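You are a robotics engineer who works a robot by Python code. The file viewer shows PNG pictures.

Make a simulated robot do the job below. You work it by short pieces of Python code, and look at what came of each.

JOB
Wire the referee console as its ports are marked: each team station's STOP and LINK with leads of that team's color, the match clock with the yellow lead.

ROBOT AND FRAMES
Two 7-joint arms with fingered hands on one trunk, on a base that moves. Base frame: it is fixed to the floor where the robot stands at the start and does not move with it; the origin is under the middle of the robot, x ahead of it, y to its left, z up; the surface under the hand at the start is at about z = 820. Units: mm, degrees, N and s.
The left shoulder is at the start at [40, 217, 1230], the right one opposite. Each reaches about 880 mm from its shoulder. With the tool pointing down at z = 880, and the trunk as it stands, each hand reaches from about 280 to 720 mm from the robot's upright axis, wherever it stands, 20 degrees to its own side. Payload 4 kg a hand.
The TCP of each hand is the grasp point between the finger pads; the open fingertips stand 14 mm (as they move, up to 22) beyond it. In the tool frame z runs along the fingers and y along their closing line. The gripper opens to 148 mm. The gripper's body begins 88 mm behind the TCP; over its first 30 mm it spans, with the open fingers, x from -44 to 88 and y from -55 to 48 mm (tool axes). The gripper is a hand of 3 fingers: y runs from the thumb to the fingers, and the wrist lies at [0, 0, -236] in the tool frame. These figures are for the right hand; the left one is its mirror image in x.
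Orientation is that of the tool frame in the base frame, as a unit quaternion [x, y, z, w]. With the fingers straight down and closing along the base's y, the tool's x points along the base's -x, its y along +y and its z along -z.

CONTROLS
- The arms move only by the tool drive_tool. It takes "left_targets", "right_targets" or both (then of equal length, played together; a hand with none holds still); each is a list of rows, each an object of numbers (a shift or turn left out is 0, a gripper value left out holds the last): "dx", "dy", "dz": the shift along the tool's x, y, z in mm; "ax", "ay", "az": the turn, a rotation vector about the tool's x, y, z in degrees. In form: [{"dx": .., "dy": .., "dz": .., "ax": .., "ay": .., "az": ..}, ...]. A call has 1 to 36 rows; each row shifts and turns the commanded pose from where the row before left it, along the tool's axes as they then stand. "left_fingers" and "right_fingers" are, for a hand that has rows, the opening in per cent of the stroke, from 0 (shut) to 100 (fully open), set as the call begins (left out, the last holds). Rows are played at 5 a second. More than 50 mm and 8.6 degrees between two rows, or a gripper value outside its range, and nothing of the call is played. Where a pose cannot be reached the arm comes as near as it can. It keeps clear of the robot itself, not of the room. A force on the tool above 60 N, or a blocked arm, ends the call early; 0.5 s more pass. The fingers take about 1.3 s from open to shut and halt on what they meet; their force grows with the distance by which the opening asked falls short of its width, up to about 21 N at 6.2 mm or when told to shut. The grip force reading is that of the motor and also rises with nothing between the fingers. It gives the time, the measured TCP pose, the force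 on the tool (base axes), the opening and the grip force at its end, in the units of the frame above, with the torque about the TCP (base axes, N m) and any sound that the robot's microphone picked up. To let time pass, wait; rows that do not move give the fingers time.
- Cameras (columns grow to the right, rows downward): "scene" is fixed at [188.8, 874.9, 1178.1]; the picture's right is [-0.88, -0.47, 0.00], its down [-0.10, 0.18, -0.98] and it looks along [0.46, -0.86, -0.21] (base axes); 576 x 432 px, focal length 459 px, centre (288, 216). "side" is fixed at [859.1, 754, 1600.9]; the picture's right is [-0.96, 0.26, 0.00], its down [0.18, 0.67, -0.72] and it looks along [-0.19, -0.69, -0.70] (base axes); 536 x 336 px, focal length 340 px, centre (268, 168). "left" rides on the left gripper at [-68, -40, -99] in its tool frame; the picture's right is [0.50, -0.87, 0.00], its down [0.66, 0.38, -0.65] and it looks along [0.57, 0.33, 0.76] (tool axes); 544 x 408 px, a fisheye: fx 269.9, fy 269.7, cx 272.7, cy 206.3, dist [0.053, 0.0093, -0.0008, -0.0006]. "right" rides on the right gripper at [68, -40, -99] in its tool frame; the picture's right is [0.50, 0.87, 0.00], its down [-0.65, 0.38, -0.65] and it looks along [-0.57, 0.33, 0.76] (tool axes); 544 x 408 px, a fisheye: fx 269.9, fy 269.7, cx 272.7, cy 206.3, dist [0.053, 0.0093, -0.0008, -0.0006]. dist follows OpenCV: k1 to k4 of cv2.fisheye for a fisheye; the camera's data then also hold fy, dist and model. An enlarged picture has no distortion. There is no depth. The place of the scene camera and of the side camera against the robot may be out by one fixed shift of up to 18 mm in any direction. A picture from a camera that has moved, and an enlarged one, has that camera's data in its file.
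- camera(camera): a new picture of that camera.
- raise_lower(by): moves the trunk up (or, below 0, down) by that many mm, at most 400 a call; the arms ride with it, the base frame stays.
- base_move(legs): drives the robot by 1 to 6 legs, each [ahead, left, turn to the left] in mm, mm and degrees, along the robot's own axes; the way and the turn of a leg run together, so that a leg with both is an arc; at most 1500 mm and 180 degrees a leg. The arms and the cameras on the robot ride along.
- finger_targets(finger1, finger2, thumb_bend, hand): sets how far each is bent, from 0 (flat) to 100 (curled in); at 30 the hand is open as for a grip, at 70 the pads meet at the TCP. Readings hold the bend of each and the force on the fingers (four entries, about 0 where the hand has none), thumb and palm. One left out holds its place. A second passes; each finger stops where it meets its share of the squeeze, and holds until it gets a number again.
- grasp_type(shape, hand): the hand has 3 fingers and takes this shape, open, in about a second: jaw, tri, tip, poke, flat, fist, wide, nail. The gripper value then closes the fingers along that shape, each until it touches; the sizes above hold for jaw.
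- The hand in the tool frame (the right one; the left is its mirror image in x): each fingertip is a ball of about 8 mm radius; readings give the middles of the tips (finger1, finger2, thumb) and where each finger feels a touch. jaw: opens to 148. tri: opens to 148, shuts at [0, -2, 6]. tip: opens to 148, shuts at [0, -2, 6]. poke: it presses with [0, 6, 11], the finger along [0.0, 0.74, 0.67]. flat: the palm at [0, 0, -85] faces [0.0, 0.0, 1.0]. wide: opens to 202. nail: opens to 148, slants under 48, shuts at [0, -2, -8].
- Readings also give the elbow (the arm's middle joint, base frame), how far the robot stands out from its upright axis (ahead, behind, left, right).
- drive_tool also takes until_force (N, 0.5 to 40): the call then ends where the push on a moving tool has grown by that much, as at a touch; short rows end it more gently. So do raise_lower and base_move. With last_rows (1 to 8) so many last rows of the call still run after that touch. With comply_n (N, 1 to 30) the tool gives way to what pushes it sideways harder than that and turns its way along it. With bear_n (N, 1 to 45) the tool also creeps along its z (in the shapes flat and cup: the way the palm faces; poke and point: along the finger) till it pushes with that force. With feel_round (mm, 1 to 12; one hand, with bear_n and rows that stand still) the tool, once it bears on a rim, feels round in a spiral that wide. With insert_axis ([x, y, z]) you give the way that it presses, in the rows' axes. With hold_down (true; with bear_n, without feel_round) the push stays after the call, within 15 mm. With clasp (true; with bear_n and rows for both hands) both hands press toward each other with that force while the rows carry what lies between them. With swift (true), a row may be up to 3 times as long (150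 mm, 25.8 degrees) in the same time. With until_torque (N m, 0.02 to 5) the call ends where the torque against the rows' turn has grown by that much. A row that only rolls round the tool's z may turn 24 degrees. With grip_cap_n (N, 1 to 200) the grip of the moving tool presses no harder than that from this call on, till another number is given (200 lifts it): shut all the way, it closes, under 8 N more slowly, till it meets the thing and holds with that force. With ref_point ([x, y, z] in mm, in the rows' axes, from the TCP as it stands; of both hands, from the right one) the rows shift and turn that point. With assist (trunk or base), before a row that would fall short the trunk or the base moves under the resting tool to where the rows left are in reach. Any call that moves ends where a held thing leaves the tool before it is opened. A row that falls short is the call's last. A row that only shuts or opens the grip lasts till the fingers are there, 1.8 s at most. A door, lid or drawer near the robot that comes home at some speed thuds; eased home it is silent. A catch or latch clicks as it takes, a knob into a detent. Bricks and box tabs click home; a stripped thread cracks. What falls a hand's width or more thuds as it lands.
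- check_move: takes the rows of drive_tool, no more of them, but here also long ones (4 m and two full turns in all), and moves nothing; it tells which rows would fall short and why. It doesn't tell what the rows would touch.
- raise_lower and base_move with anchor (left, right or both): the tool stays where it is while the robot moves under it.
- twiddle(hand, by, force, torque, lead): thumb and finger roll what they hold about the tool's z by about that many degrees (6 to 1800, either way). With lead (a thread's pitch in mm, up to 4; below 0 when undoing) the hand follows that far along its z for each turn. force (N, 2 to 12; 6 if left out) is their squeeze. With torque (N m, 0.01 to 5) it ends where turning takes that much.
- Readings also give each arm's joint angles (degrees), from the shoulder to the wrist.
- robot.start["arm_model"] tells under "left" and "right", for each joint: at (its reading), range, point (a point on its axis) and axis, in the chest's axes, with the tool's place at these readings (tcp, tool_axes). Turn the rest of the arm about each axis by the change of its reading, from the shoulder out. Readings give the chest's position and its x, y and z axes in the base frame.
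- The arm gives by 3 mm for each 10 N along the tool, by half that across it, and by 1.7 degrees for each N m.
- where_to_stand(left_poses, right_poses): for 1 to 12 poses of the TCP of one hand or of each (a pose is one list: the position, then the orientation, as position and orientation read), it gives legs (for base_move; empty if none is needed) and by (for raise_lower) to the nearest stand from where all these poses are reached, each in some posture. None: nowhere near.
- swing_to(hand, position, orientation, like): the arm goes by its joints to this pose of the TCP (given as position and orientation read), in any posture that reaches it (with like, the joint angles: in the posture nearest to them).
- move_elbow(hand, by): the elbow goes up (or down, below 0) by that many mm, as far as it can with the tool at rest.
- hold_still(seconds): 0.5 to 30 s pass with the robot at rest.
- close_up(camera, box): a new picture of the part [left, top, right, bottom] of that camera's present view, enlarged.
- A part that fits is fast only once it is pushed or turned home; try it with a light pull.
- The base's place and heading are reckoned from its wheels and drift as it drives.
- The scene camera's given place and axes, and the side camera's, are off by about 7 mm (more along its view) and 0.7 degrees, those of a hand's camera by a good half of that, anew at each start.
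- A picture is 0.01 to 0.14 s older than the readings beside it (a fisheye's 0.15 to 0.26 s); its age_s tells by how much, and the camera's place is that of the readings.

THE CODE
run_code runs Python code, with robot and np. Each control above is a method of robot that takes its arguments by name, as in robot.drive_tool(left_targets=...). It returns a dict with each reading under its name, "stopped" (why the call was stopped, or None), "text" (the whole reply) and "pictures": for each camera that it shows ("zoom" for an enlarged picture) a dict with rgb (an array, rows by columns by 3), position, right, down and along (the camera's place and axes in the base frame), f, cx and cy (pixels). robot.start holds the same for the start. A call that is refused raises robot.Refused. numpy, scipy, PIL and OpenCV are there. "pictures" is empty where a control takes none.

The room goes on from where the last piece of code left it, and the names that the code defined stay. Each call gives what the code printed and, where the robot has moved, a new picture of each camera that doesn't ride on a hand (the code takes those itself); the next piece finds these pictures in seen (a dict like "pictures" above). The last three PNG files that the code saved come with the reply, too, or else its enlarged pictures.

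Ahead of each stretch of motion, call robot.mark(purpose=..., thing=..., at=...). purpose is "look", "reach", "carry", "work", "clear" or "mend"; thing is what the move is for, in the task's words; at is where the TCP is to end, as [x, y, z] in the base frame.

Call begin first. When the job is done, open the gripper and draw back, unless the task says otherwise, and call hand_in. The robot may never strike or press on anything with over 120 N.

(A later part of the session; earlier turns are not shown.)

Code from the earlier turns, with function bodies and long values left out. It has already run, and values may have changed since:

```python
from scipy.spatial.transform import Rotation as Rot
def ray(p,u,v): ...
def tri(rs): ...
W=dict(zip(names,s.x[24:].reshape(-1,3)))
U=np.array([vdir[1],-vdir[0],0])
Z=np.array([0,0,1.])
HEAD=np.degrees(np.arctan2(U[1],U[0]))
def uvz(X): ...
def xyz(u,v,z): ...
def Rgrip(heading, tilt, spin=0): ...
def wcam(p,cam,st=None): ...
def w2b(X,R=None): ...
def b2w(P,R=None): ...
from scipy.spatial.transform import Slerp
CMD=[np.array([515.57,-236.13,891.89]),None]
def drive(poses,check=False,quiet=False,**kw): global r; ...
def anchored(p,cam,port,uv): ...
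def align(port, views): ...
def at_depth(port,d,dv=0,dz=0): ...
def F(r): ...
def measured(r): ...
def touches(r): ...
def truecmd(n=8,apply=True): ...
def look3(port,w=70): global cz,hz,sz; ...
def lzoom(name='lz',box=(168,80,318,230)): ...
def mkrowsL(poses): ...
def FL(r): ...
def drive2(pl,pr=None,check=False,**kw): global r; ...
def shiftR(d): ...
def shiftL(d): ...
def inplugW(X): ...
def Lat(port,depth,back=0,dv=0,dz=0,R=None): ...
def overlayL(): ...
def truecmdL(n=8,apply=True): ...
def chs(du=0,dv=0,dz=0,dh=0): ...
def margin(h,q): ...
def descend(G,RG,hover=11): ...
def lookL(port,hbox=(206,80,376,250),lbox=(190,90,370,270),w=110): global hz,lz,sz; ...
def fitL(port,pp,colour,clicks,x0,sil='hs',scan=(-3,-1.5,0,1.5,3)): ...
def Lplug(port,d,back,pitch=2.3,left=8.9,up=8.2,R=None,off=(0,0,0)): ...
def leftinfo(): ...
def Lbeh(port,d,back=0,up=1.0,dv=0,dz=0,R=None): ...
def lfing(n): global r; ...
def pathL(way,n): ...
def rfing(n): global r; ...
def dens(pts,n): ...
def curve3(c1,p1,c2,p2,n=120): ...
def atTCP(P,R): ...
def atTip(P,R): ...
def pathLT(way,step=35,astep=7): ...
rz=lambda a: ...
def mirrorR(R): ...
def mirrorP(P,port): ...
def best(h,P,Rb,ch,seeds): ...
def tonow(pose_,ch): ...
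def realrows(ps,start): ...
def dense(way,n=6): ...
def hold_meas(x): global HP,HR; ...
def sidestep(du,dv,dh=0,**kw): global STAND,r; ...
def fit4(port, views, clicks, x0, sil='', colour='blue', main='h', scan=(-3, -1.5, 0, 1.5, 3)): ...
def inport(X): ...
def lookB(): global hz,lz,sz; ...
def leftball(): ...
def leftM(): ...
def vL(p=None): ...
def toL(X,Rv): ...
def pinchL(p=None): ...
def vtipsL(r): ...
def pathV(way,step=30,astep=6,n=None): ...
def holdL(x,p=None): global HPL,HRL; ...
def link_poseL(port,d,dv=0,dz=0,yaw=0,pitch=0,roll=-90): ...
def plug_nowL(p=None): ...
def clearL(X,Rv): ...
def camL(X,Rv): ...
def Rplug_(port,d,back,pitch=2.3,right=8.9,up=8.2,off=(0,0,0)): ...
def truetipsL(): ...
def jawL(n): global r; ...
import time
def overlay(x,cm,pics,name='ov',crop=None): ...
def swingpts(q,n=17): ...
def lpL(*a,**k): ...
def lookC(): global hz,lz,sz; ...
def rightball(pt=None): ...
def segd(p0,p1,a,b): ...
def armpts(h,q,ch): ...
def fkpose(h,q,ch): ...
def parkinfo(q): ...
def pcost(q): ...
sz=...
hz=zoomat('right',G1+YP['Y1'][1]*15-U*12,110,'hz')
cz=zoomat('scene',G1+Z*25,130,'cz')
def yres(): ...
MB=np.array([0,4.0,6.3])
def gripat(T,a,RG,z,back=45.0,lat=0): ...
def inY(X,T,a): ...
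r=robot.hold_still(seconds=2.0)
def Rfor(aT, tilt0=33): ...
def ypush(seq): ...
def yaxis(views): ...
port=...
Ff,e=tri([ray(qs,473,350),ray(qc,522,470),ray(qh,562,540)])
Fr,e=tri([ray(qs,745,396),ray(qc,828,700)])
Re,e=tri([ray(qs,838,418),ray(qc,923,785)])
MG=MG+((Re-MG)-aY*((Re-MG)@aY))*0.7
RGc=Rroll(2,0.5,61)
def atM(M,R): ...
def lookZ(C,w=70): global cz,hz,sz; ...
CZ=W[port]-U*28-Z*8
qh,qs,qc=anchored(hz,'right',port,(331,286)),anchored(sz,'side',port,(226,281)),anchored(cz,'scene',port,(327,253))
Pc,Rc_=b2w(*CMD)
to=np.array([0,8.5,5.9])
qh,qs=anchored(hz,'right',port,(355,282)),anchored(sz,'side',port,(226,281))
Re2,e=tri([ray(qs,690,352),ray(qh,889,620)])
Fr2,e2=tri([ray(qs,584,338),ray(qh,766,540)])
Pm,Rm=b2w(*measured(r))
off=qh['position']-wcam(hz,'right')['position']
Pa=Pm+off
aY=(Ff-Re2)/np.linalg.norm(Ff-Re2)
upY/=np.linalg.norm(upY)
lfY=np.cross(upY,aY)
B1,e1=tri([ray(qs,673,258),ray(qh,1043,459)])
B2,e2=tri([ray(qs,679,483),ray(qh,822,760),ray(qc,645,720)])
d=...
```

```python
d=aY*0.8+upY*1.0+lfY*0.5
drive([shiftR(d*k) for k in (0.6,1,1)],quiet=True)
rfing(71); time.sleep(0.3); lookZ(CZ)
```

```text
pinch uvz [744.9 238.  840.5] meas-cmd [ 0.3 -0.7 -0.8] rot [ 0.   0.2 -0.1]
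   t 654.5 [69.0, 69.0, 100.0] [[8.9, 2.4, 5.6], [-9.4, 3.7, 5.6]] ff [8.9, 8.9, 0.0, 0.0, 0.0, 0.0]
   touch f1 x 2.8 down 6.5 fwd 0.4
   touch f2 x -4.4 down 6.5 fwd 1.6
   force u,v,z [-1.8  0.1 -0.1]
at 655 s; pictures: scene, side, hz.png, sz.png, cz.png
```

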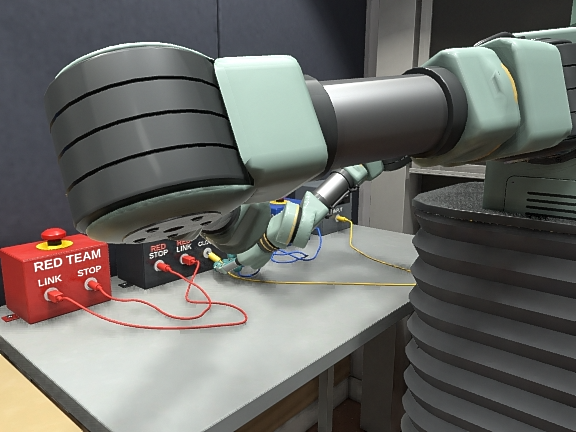

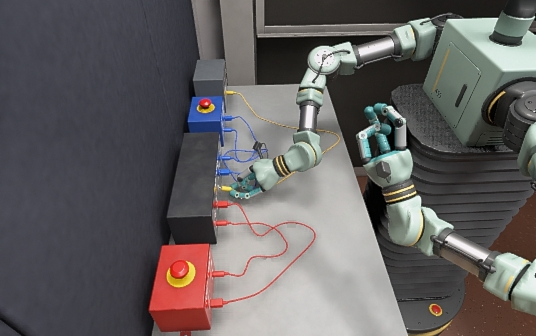

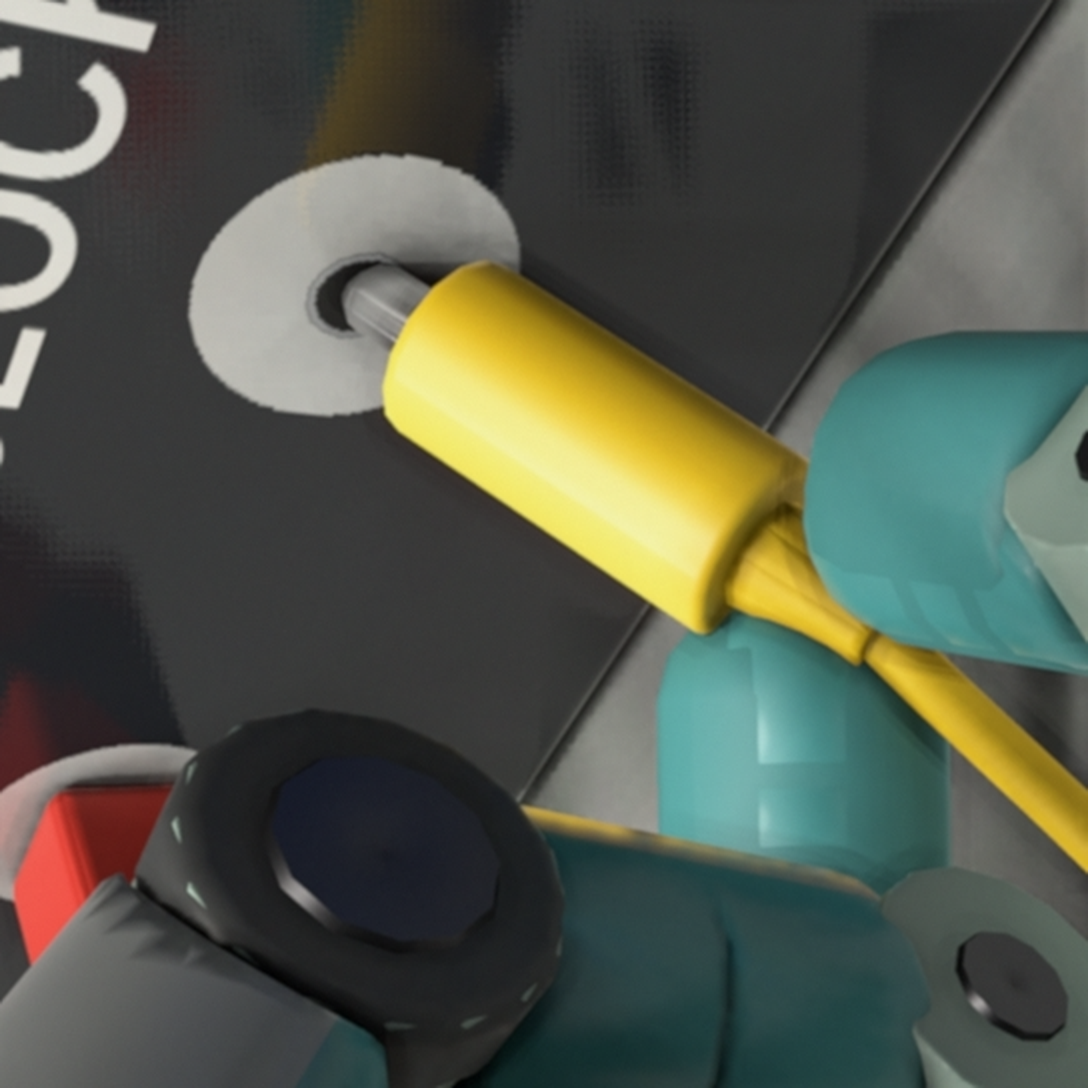

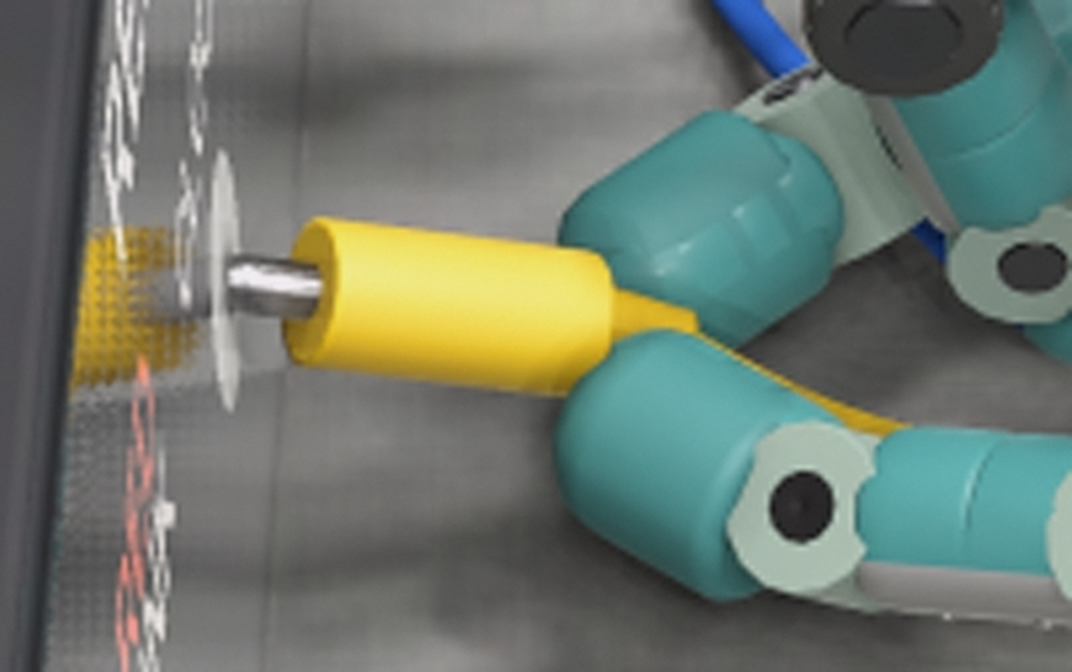

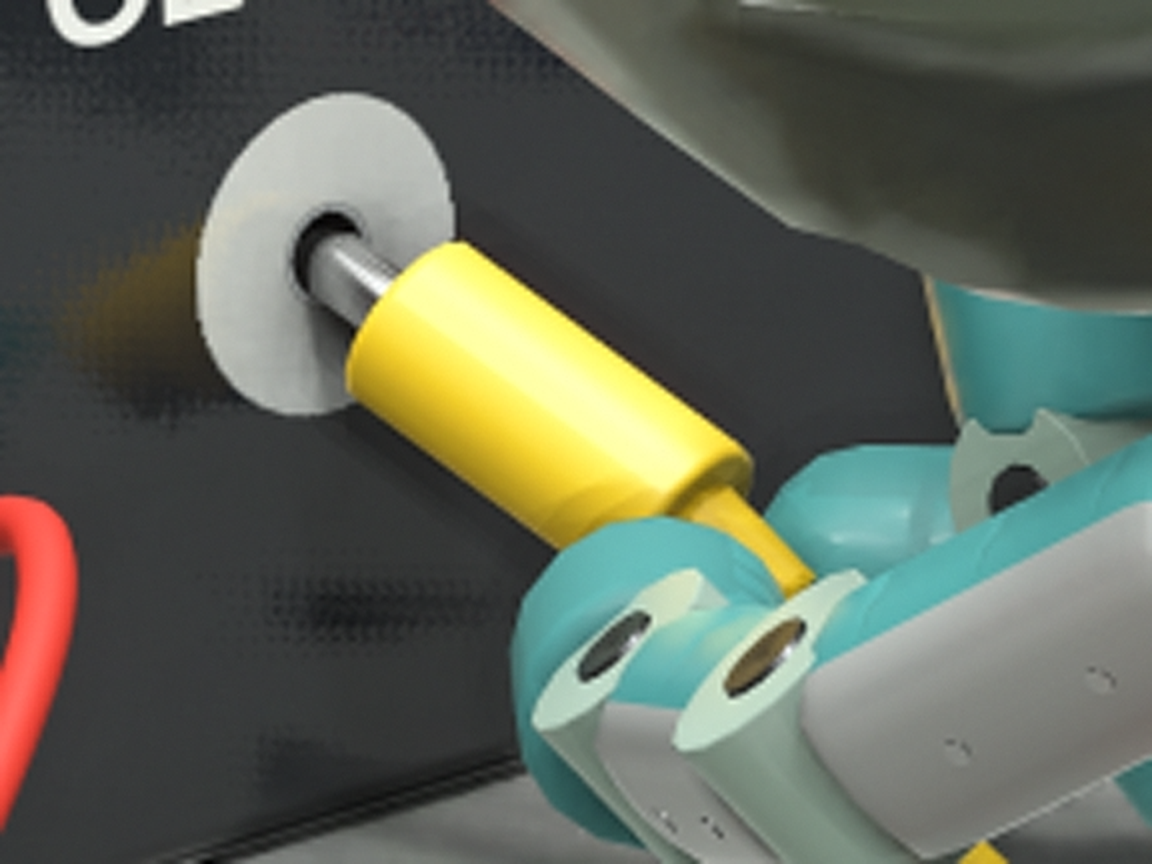

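```python
import linecache
ks=sorted([k for k in linecache.cache if k.startswith('code')],key=lambda s:int(s[4:]) if s[4:].isdigit() else 0)
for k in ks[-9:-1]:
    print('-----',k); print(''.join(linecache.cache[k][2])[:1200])
lookZ(CZ)
```

```text
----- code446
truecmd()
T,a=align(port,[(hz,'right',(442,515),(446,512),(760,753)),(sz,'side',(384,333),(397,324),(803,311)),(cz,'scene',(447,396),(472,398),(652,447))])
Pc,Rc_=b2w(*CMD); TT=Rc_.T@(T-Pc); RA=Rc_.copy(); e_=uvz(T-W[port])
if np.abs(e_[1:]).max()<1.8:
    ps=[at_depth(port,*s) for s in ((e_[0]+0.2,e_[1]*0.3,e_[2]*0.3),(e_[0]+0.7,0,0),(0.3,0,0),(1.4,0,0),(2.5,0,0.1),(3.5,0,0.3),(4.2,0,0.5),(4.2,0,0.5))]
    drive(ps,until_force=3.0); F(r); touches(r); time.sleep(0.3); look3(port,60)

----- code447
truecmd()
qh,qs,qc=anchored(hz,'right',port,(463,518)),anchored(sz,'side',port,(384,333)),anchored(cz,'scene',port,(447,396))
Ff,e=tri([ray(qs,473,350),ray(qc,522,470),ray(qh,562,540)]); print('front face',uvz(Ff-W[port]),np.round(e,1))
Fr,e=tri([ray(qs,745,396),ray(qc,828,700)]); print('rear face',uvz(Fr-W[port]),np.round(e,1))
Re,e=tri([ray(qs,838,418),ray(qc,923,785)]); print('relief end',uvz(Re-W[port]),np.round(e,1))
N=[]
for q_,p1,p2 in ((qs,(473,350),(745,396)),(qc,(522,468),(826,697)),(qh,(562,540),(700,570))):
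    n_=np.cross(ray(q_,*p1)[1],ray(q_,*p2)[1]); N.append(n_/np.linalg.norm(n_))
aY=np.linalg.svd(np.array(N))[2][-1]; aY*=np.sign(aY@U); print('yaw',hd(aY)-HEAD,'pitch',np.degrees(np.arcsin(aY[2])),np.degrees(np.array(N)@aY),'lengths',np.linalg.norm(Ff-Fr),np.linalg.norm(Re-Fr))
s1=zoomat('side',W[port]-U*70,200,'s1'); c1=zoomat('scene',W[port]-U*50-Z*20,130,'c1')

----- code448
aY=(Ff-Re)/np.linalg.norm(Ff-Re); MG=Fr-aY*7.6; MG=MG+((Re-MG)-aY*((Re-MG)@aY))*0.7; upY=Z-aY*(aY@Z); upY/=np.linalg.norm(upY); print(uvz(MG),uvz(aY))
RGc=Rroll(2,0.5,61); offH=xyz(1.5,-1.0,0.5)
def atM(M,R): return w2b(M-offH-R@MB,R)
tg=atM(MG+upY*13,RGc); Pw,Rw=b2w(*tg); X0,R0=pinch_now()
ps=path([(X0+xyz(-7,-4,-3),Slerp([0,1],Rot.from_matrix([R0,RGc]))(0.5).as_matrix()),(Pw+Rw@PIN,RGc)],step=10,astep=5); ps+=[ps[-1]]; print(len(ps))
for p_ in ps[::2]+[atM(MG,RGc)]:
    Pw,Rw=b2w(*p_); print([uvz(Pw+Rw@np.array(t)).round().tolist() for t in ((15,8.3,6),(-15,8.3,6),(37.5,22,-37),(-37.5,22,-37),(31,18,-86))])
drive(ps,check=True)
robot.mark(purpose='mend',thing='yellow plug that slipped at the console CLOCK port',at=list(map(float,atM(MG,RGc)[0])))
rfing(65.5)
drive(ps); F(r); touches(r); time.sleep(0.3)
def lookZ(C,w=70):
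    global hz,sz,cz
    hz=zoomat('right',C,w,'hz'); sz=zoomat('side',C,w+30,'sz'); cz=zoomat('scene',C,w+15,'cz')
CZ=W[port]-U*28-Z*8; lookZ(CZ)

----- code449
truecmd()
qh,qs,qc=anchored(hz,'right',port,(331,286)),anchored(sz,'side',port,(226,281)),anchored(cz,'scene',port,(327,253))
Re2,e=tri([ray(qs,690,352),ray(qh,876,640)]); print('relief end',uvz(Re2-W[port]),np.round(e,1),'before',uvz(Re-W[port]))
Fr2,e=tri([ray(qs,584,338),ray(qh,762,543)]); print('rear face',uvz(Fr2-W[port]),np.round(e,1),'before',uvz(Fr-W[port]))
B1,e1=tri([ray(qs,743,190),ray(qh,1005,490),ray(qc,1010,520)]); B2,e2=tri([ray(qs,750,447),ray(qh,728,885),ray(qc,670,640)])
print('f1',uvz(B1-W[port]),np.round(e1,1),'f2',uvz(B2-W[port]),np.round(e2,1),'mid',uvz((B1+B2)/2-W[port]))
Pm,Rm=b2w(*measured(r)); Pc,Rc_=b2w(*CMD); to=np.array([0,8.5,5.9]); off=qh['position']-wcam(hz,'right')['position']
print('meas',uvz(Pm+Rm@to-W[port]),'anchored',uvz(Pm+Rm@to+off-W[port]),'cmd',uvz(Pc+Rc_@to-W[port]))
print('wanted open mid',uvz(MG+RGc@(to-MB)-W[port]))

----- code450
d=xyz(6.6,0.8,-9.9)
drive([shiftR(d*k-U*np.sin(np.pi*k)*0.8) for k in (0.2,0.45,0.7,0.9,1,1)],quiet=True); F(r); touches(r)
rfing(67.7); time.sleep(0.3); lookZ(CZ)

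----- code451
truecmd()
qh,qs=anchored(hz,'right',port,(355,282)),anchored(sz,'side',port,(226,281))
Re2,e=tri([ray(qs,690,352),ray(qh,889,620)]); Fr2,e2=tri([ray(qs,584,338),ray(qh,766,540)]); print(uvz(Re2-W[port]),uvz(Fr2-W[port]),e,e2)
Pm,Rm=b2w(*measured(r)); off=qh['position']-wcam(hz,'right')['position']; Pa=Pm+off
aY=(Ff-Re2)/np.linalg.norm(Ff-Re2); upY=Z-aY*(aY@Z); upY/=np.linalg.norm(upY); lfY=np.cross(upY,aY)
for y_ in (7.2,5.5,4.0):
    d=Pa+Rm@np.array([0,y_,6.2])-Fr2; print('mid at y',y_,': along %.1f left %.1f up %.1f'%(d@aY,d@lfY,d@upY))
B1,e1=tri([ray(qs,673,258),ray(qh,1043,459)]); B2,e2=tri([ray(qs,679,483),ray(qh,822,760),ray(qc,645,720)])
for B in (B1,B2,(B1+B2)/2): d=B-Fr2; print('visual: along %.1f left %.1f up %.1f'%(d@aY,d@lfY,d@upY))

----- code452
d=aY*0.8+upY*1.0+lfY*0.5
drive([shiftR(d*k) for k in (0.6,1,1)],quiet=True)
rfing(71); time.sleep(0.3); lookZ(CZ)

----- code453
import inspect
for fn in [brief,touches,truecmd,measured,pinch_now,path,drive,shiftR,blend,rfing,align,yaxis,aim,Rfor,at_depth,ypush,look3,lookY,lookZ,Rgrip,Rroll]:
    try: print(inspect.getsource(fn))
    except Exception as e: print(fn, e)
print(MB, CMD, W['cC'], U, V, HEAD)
at 655 s; pictures: hz.png, sz.png, cz.png
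```

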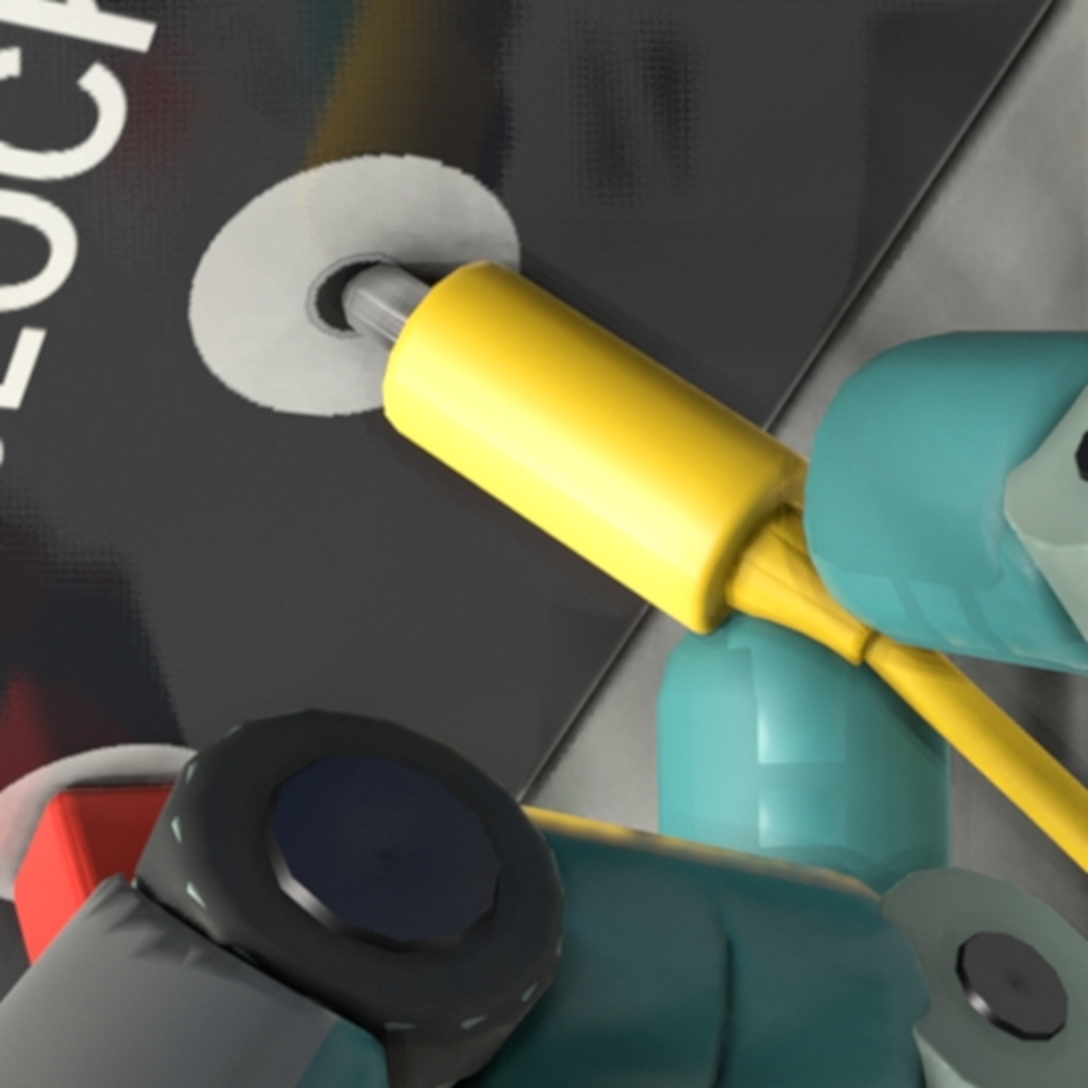

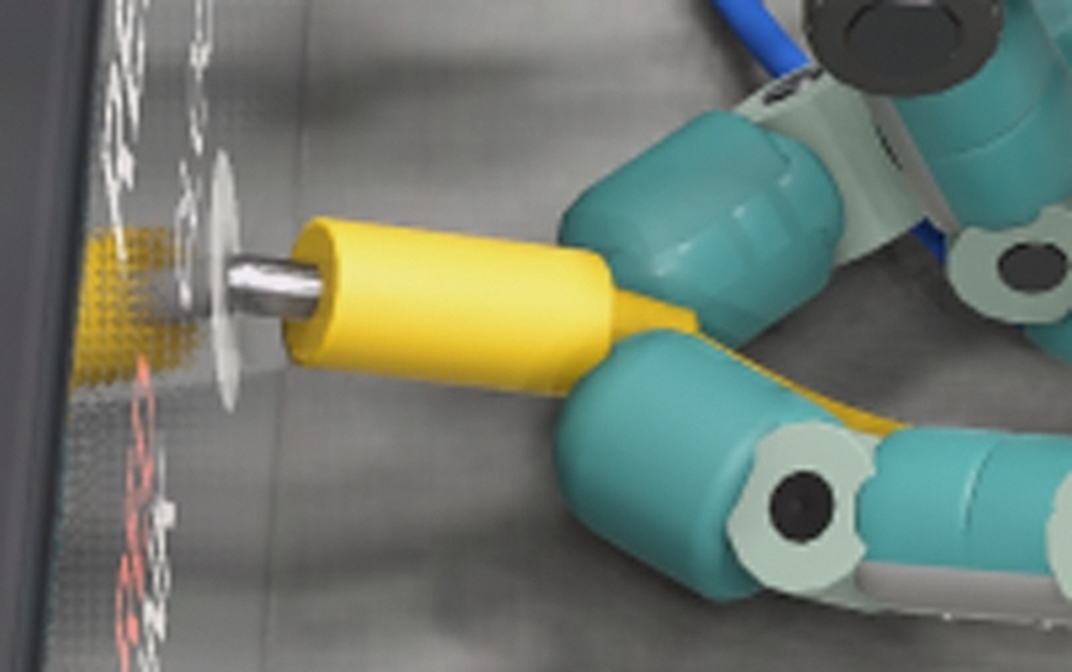

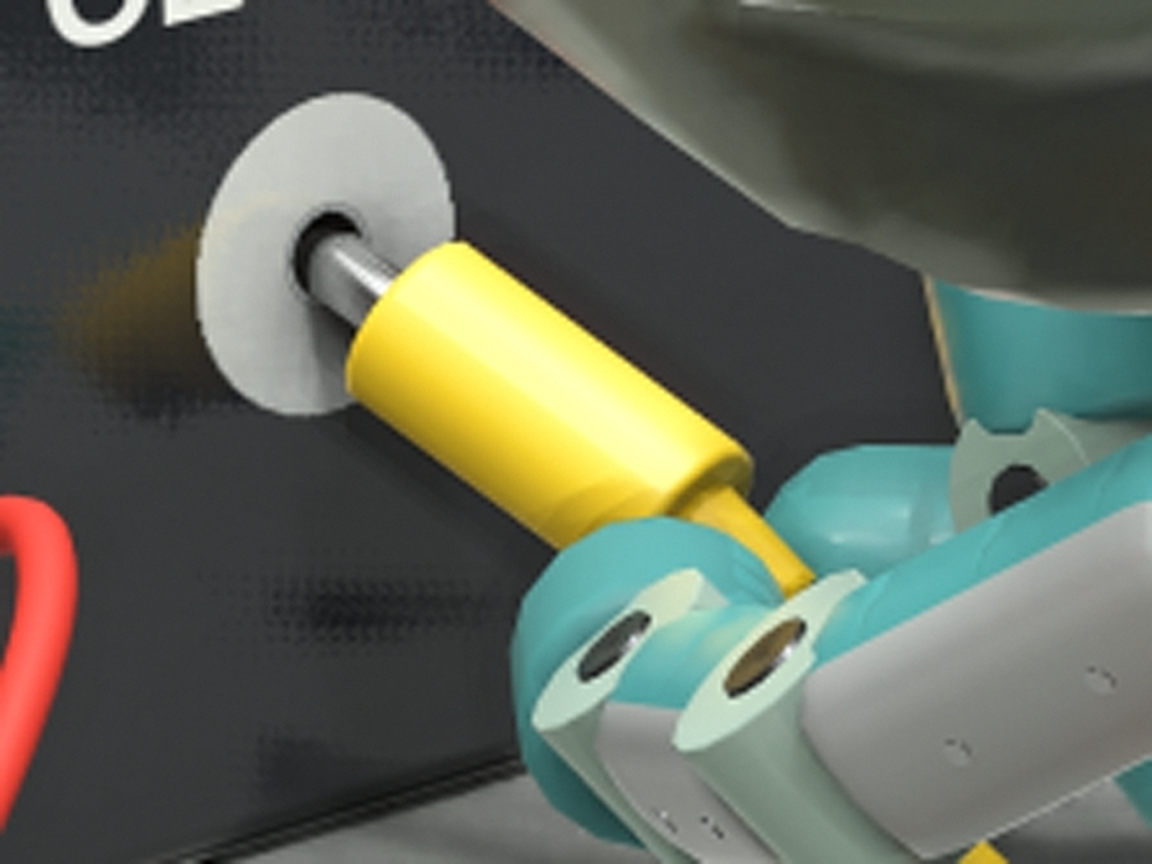

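```python
truecmd()
T,a=align(port,[(hz,'right',(357,296),(368,293),(880,638)),(sz,'side',(226,281),(230,284),(692,333)),(cz,'scene',(327,253),(333,262),(808,590))])
Pw,Rw=b2w(*CMD); Pm,Rm=b2w(*measured(r)); print('cmd vs meas',uvz(Pm-Pw),np.degrees(Rot.from_matrix(Rm@Rw.T).as_rotvec()))
aT=Rw.T@a; print('aT',aT, 'angle from -y/z', np.degrees(np.arctan2(-aT[1],aT[2])), np.degrees(np.arcsin(aT[0])))
Rn=Rfor(aT)
print(uvz(T-W[port]))
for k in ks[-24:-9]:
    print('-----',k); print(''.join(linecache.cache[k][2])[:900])
```

```text
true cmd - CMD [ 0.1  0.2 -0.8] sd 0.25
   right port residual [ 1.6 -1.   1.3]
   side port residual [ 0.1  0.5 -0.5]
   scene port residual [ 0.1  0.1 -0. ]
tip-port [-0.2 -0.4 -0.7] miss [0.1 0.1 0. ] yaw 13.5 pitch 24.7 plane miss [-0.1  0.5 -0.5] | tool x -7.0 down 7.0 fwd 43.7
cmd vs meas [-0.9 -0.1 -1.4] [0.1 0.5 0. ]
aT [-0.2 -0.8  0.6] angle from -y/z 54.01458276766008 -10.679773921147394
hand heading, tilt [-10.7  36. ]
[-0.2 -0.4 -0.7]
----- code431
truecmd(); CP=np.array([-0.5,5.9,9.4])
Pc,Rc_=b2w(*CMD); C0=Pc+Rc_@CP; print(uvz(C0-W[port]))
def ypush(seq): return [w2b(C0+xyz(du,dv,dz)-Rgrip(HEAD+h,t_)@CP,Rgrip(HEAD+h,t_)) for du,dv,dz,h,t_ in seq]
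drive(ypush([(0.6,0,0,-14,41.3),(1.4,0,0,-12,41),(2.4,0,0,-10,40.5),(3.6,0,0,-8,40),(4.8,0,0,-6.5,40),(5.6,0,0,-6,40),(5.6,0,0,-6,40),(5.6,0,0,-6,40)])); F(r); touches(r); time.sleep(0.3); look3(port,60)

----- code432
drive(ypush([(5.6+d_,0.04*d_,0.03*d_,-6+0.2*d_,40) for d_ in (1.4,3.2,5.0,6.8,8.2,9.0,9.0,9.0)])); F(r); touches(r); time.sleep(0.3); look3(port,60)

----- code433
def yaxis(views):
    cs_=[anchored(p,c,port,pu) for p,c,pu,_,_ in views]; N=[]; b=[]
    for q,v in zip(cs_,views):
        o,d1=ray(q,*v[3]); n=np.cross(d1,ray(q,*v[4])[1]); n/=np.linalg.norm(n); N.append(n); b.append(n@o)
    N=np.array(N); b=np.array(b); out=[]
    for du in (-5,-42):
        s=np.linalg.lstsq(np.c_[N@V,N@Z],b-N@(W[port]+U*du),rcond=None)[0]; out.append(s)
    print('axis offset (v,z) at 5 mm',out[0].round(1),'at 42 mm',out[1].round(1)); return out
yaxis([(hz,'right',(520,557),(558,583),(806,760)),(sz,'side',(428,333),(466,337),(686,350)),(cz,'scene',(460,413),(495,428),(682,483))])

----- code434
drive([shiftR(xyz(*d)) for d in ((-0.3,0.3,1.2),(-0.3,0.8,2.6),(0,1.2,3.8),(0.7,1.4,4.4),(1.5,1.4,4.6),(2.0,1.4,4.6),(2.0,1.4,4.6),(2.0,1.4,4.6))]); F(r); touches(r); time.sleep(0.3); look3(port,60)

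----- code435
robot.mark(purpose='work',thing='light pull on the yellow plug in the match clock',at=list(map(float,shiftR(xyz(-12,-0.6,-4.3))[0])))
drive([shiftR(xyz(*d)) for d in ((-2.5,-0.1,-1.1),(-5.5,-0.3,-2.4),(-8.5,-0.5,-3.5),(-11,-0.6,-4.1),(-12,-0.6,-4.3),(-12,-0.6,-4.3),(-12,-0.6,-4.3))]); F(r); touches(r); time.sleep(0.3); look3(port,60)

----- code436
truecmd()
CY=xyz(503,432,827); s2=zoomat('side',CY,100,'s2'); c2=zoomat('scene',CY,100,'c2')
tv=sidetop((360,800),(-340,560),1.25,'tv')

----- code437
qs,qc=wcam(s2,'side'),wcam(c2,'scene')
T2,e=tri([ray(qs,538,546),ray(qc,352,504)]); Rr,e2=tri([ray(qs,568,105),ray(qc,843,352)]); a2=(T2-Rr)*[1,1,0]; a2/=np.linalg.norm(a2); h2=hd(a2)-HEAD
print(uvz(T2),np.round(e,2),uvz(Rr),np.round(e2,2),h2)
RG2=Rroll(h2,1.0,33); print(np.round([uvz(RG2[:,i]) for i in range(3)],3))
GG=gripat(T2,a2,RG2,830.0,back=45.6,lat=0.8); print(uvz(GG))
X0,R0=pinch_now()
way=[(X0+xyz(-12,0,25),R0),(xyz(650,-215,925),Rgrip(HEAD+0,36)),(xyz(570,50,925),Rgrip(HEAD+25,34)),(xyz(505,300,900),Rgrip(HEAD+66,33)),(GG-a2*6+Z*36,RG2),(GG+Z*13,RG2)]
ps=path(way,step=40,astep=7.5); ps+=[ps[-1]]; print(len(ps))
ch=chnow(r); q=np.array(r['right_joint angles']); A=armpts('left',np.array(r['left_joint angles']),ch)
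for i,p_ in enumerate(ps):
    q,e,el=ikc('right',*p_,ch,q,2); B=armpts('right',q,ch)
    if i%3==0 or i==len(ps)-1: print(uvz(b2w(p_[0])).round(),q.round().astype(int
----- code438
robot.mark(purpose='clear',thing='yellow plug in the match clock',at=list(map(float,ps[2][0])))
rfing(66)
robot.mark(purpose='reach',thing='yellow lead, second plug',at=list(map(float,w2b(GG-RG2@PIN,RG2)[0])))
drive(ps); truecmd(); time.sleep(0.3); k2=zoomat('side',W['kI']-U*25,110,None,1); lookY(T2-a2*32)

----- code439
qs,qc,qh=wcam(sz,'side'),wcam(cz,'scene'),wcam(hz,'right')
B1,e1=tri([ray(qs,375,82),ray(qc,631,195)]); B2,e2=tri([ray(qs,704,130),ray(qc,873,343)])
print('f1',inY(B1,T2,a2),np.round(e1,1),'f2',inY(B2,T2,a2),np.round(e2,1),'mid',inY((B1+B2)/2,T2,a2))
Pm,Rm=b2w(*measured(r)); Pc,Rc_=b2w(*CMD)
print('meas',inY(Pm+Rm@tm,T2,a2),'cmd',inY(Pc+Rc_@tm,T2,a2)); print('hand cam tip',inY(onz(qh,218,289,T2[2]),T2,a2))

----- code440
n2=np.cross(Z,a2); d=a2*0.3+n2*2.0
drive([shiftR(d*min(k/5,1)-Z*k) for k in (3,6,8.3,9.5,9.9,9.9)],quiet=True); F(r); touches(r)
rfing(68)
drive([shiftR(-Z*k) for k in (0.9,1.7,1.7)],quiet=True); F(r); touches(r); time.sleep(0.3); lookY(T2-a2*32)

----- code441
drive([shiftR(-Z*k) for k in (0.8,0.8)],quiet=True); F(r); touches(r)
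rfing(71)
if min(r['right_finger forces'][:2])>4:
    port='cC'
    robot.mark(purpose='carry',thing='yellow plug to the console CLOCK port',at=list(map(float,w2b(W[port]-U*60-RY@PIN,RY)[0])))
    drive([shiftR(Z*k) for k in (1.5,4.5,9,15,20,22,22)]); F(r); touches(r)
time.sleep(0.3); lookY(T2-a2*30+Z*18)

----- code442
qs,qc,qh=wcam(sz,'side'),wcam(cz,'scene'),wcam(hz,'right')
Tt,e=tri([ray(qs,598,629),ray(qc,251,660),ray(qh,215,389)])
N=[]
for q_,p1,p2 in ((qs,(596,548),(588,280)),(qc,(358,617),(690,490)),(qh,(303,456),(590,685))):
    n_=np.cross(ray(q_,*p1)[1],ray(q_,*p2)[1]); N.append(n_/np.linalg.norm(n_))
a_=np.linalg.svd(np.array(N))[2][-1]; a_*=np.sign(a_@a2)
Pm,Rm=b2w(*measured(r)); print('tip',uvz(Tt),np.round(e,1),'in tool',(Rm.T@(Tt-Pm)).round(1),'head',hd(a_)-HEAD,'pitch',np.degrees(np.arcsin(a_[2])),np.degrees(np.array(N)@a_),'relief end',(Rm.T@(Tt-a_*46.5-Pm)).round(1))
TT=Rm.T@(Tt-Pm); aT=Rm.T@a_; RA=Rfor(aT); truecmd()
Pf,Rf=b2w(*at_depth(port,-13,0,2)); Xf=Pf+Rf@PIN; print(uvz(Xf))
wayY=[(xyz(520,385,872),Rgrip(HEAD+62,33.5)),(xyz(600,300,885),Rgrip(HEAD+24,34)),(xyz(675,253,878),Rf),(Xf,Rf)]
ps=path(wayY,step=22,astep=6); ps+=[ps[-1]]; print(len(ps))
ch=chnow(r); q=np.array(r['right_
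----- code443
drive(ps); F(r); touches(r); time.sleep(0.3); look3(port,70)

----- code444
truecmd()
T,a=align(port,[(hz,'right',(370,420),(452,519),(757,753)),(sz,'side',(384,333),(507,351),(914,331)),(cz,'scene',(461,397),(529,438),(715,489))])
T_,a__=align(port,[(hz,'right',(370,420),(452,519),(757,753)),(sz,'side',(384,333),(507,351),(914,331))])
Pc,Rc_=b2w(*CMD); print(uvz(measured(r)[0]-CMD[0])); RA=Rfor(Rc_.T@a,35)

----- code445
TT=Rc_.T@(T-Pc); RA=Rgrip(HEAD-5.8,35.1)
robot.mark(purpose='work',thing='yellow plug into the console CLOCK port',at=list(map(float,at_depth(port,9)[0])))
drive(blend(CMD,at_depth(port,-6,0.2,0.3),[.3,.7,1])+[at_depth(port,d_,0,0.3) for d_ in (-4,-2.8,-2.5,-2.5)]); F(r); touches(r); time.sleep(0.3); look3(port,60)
at 655 s; pictures: scene, side
```

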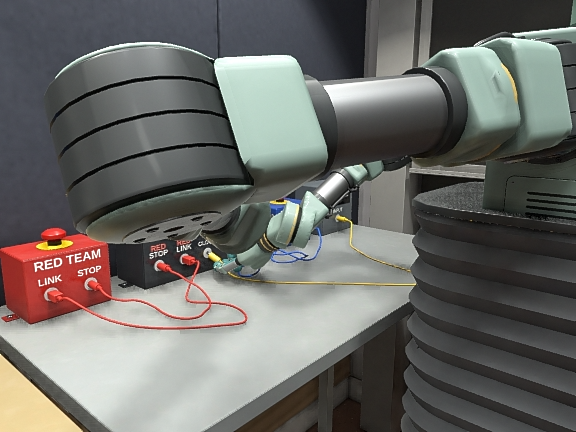

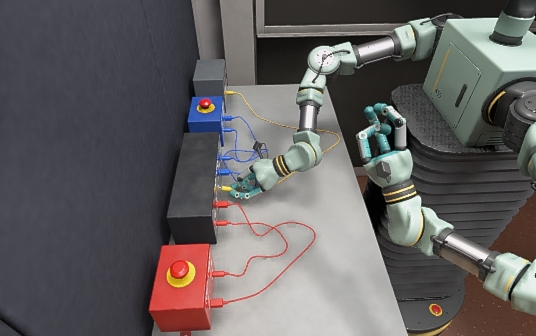

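```python
Pc,Rc_=b2w(*CMD); TT=Rc_.T@(T-Pc); RA=Rgrip(HEAD-10.0,36.0)
S_=Slerp([0,1],Rot.from_matrix([Rc_,RA])); T1=W[port]+xyz(-1.3,0,0.2)
ps=[]
for k in (0.08,0.22,0.4,0.58,0.75,0.89,0.97,1,1):
    R_=S_(k).as_matrix(); kk=min(1,k*2.5); ps.append(w2b(T*(1-kk)+T1*kk-R_@TT,R_))
drive(ps,check=True)
robot.mark(purpose='work',thing='yellow plug into the console CLOCK port',at=list(map(float,at_depth(port,9)[0])))
drive(ps); F(r); touches(r); time.sleep(0.3); look3(port,60)
```

```text
check: every row is in reach
right fingertips at the last pose, as now bent (base frame): [[776.0, 75.0, 865.0], [783.0, 92.0, 864.0], [737.0, 102.0, 889.0]]
t 656.5 stop None P [777.8  82.8 872.4] uvz [740.2 252.9 872.4] F [-0.8, 0.6, -0.1] T [0.05, 0.01, 0.01] q [  87.   -8. -112.   57.   82.  -77.  -68.] base [101.3, 167.7, -12.5]
   bend [69.0, 69.0, 100.0] ff [8.6, 8.1, 0.1, 0.0, 0.0, 0.0] tips [[8.9, 2.4, 5.6], [-8.2, 4.7, 5.1], [0.0, 27.0, -40.8]] grip 8.6
   > right_touch: [[2.8, 3.1, 5.0], [-3.2, 1.8, 5.9], -]
   > right joints allow a turn about the tool's z of: [270.0, -100.0]
   pinch uvz [736.2 249.7 861.9] meas-cmd [-0.3  1.   0.8] rot [ 0.1  0.  -0. ]
   force u,v,z [-0.9  0.4 -0.1]
   touch f1 x 2.8 down 5.9 fwd 0.3
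   touch f2 x -3.2 down 5.9 fwd 1.9
at 656 s; pictures: scene, side, hz.png, sz.png, cz.png
```

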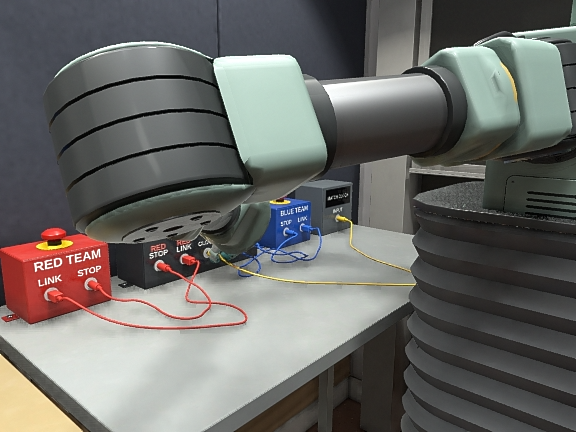

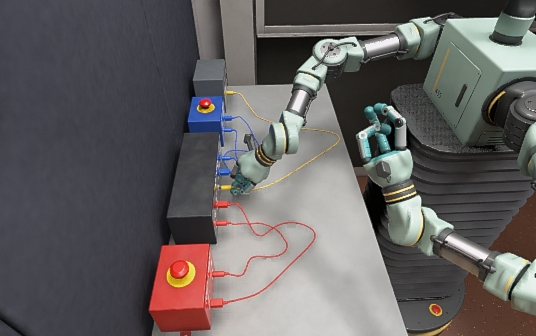

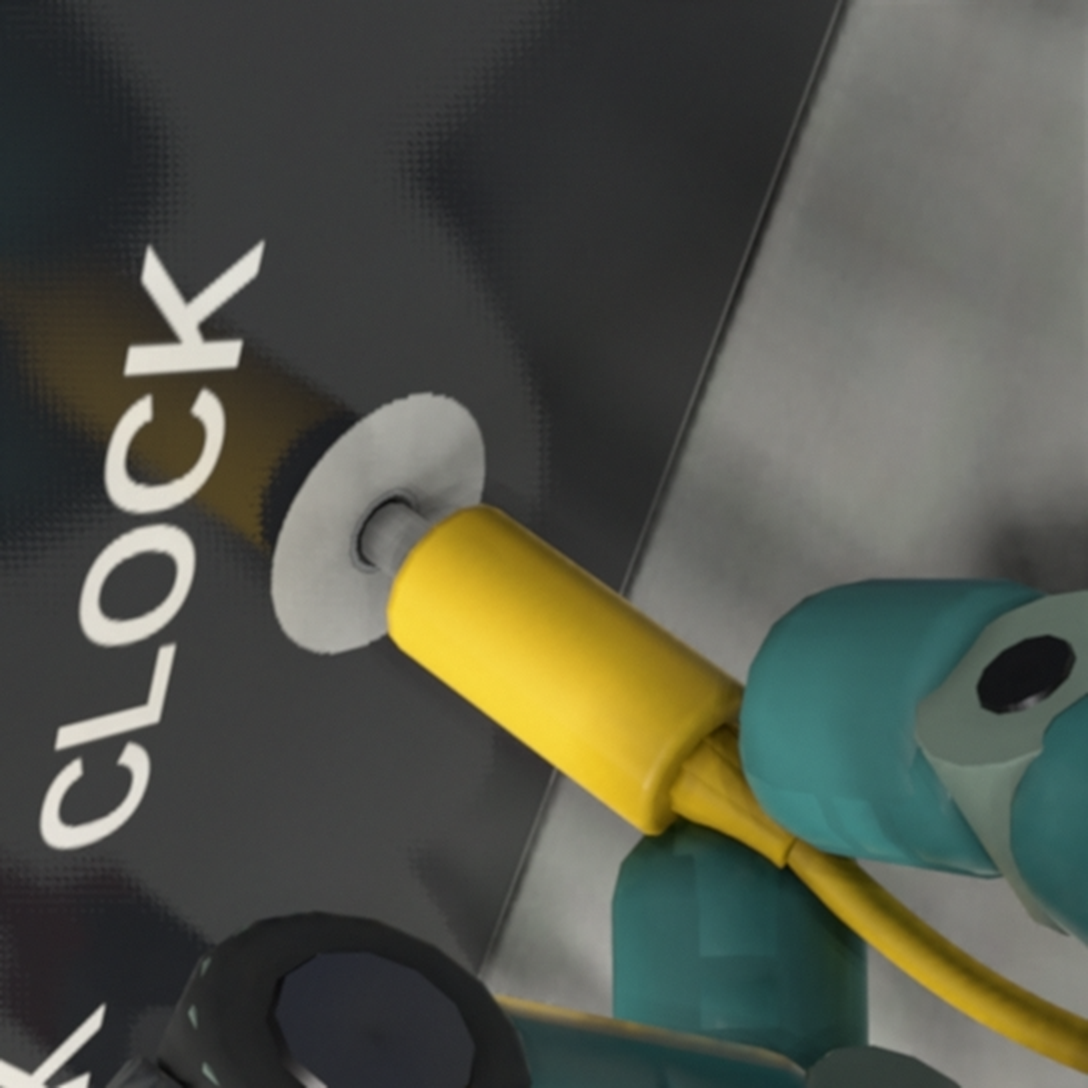

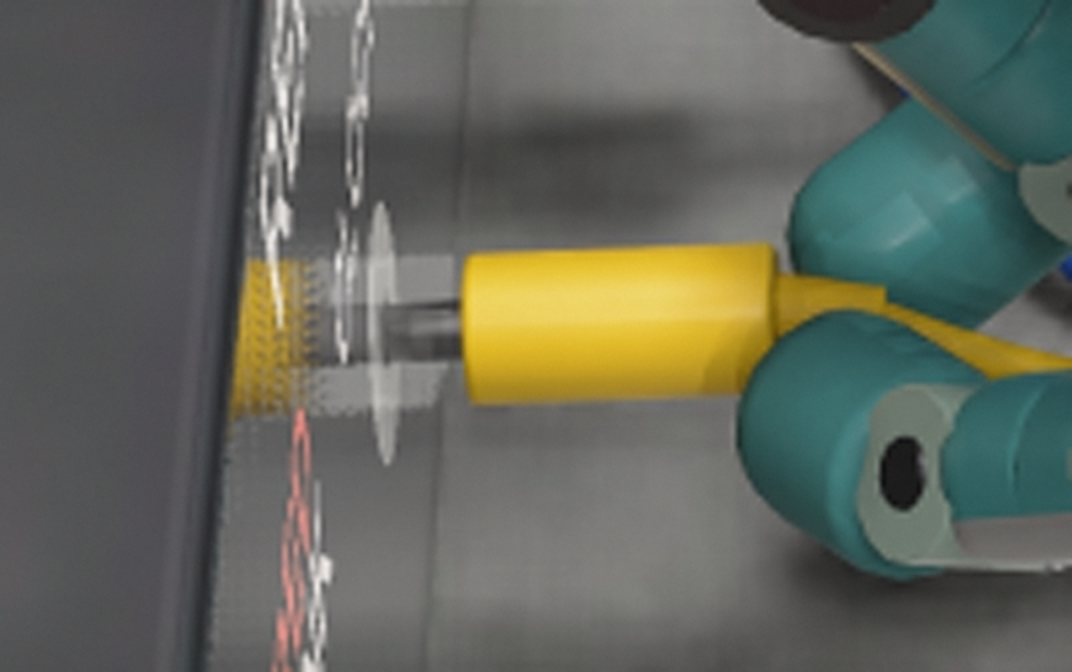

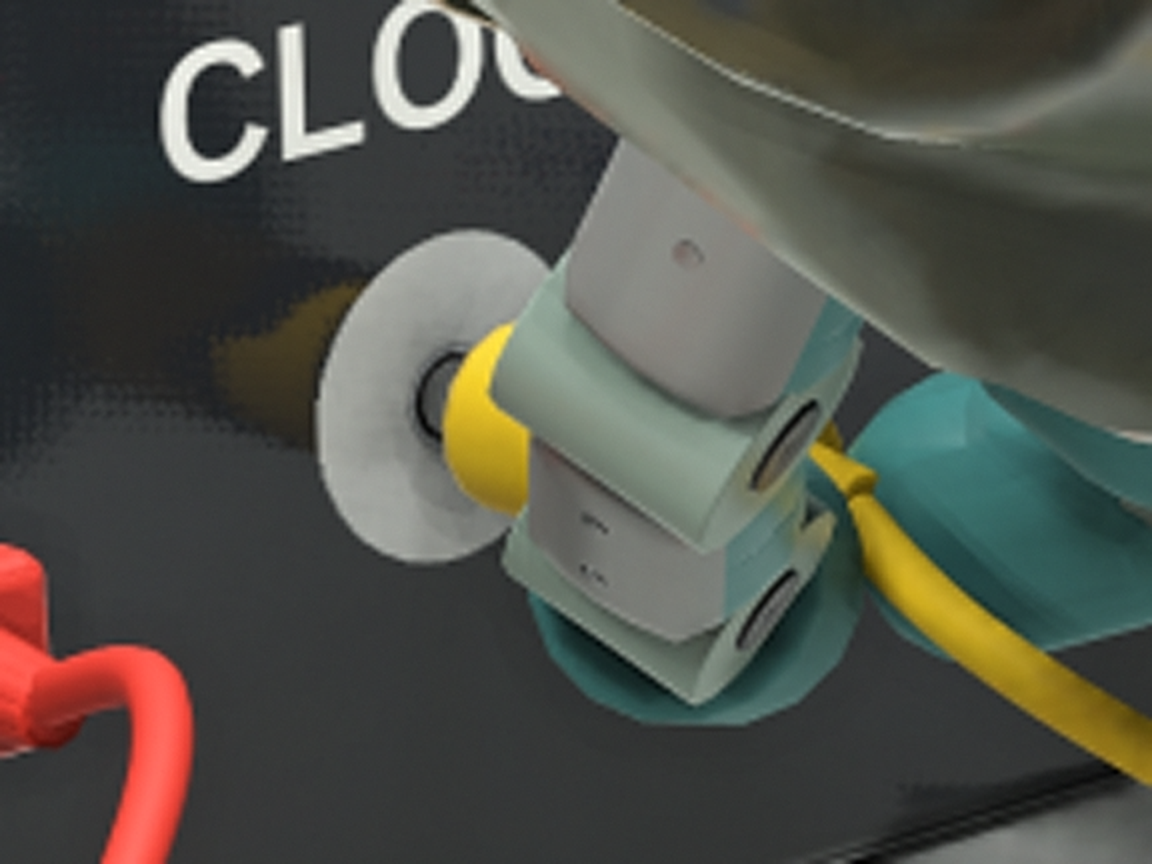

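```python
truecmd()
yaxis([(hz,'right',(381,534),(444,571),(692,761)),(sz,'side',(384,333),(480,330.5),(740,319)),(cz,'scene',(447,396),(497,417),(862,482))])
yaxis([(hz,'right',(381,534),(444,571),(692,761)),(sz,'side',(384,333),(480,330.5),(740,319))])
qh,qs,qc=anchored(hz,'right',port,(381,534)),anchored(sz,'side',port,(384,333)),anchored(cz,'scene',port,(447,396))
Re3,e=tri([ray(qs,884,302),ray(qh,797,846),ray(qc,862,482)]); print('relief end',uvz(Re3-W[port]),np.round(e,1))
Pc,Rc_=b2w(*CMD); Pm,Rm=b2w(*measured(r)); print(uvz(Pc+Rc_@MB-W[port]),uvz(Pm+Rm@MB-W[port]), uvz(qh['position']-wcam(hz,'right')['position']))
```

```text
true cmd - CMD [ 0.3 -0.1 -0. ] sd 0.3
   right port residual [ 1.8 -1.9  0.3]
   side port residual [ 0.1  0.6 -0.5]
   scene port residual [-0.1 -0.1 -0. ]
axis offset (v,z) at 5 mm [-0.3 -0.6] at 42 mm [0.6 1.9]
   right port residual [ 1.8 -1.9  0.3]
   side port residual [ 0.1  0.6 -0.5]
axis offset (v,z) at 5 mm [-0.3 -0.5] at 42 mm [0.7 0.9]
   right port residual [ 1.8 -1.9  0.3]
   side port residual [ 0.1  0.6 -0.5]
   scene port residual [-0.1 -0.1 -0. ]
relief end [-45.8   0.6   2.6] [0.3 0.3 0.4]
[-44.9   0.6  -1.1] [-45.8   1.6  -0.3] [ 1.8 -1.9  0.3]
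at 656 s; pictures: scene, side
```

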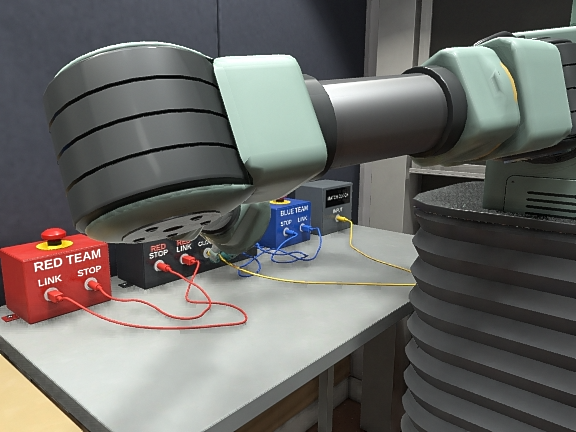

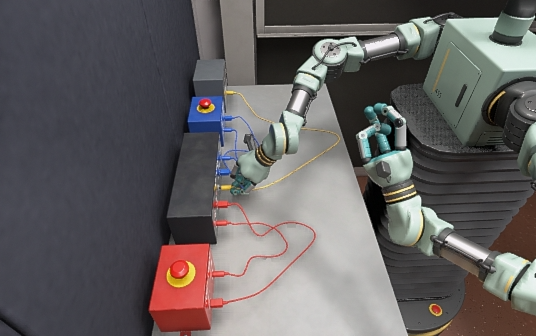

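```python
CP=np.array([-0.2,2.5,5.5]); Pc,Rc_=b2w(*CMD); C0=Pc+Rc_@CP; print(uvz(C0-W[port]))
drive(ypush([(0.7,-0.2,-0.5,-9.6,36.2),(1.6,-0.4,-1.1,-9,36.5),(2.7,-0.5,-1.4,-8.2,37),(3.9,-0.5,-1.4,-7.3,37.4),(4.9,-0.5,-1.2,-6.5,37.8),(5.5,-0.5,-1.0,-6,38),(5.5,-0.5,-1.0,-6,38),(5.5,-0.5,-1.0,-6,38)])); F(r); touches(r); time.sleep(0.3); look3(port,60)
```

```text
[-44.2   0.6   0.5]
t 658.1 stop None P [780.3  83.5 869.5] uvz [742.5 254.2 869.5] F [-5.8, 2.1, -0.3] T [0.01, 0.06, -0.03] q [  87.   -7. -112.   60.   78.  -74.  -70.] base [101.3, 167.7, -12.5]
   bend [69.0, 69.0, 100.0] ff [9.6, 8.1, 0.0, 0.1, 0.0, 0.0] tips [[8.6, 5.3, 5.3], [-7.9, 4.6, 6.9], [0.0, 27.0, -40.8]] grip 8.7
   > right_touch: [[3.2, 4.1, 5.7], [-3.3, 2.8, 6.0], -]
   > right joints allow a turn about the tool's z of: [250.0, -100.0]
   pinch uvz [739.  248.8 859.4] meas-cmd [-3.2  1.7 -0.5] rot [-0.1  0.4 -0.1]
   force u,v,z [-5.5 -0.2 -0.4]
   touch f1 x 3.2 down 7.0 fwd -0.1
   touch f2 x -3.3 down 6.5 fwd 1.1
at 658 s; pictures: scene, side, hz.png, sz.png, cz.png
```

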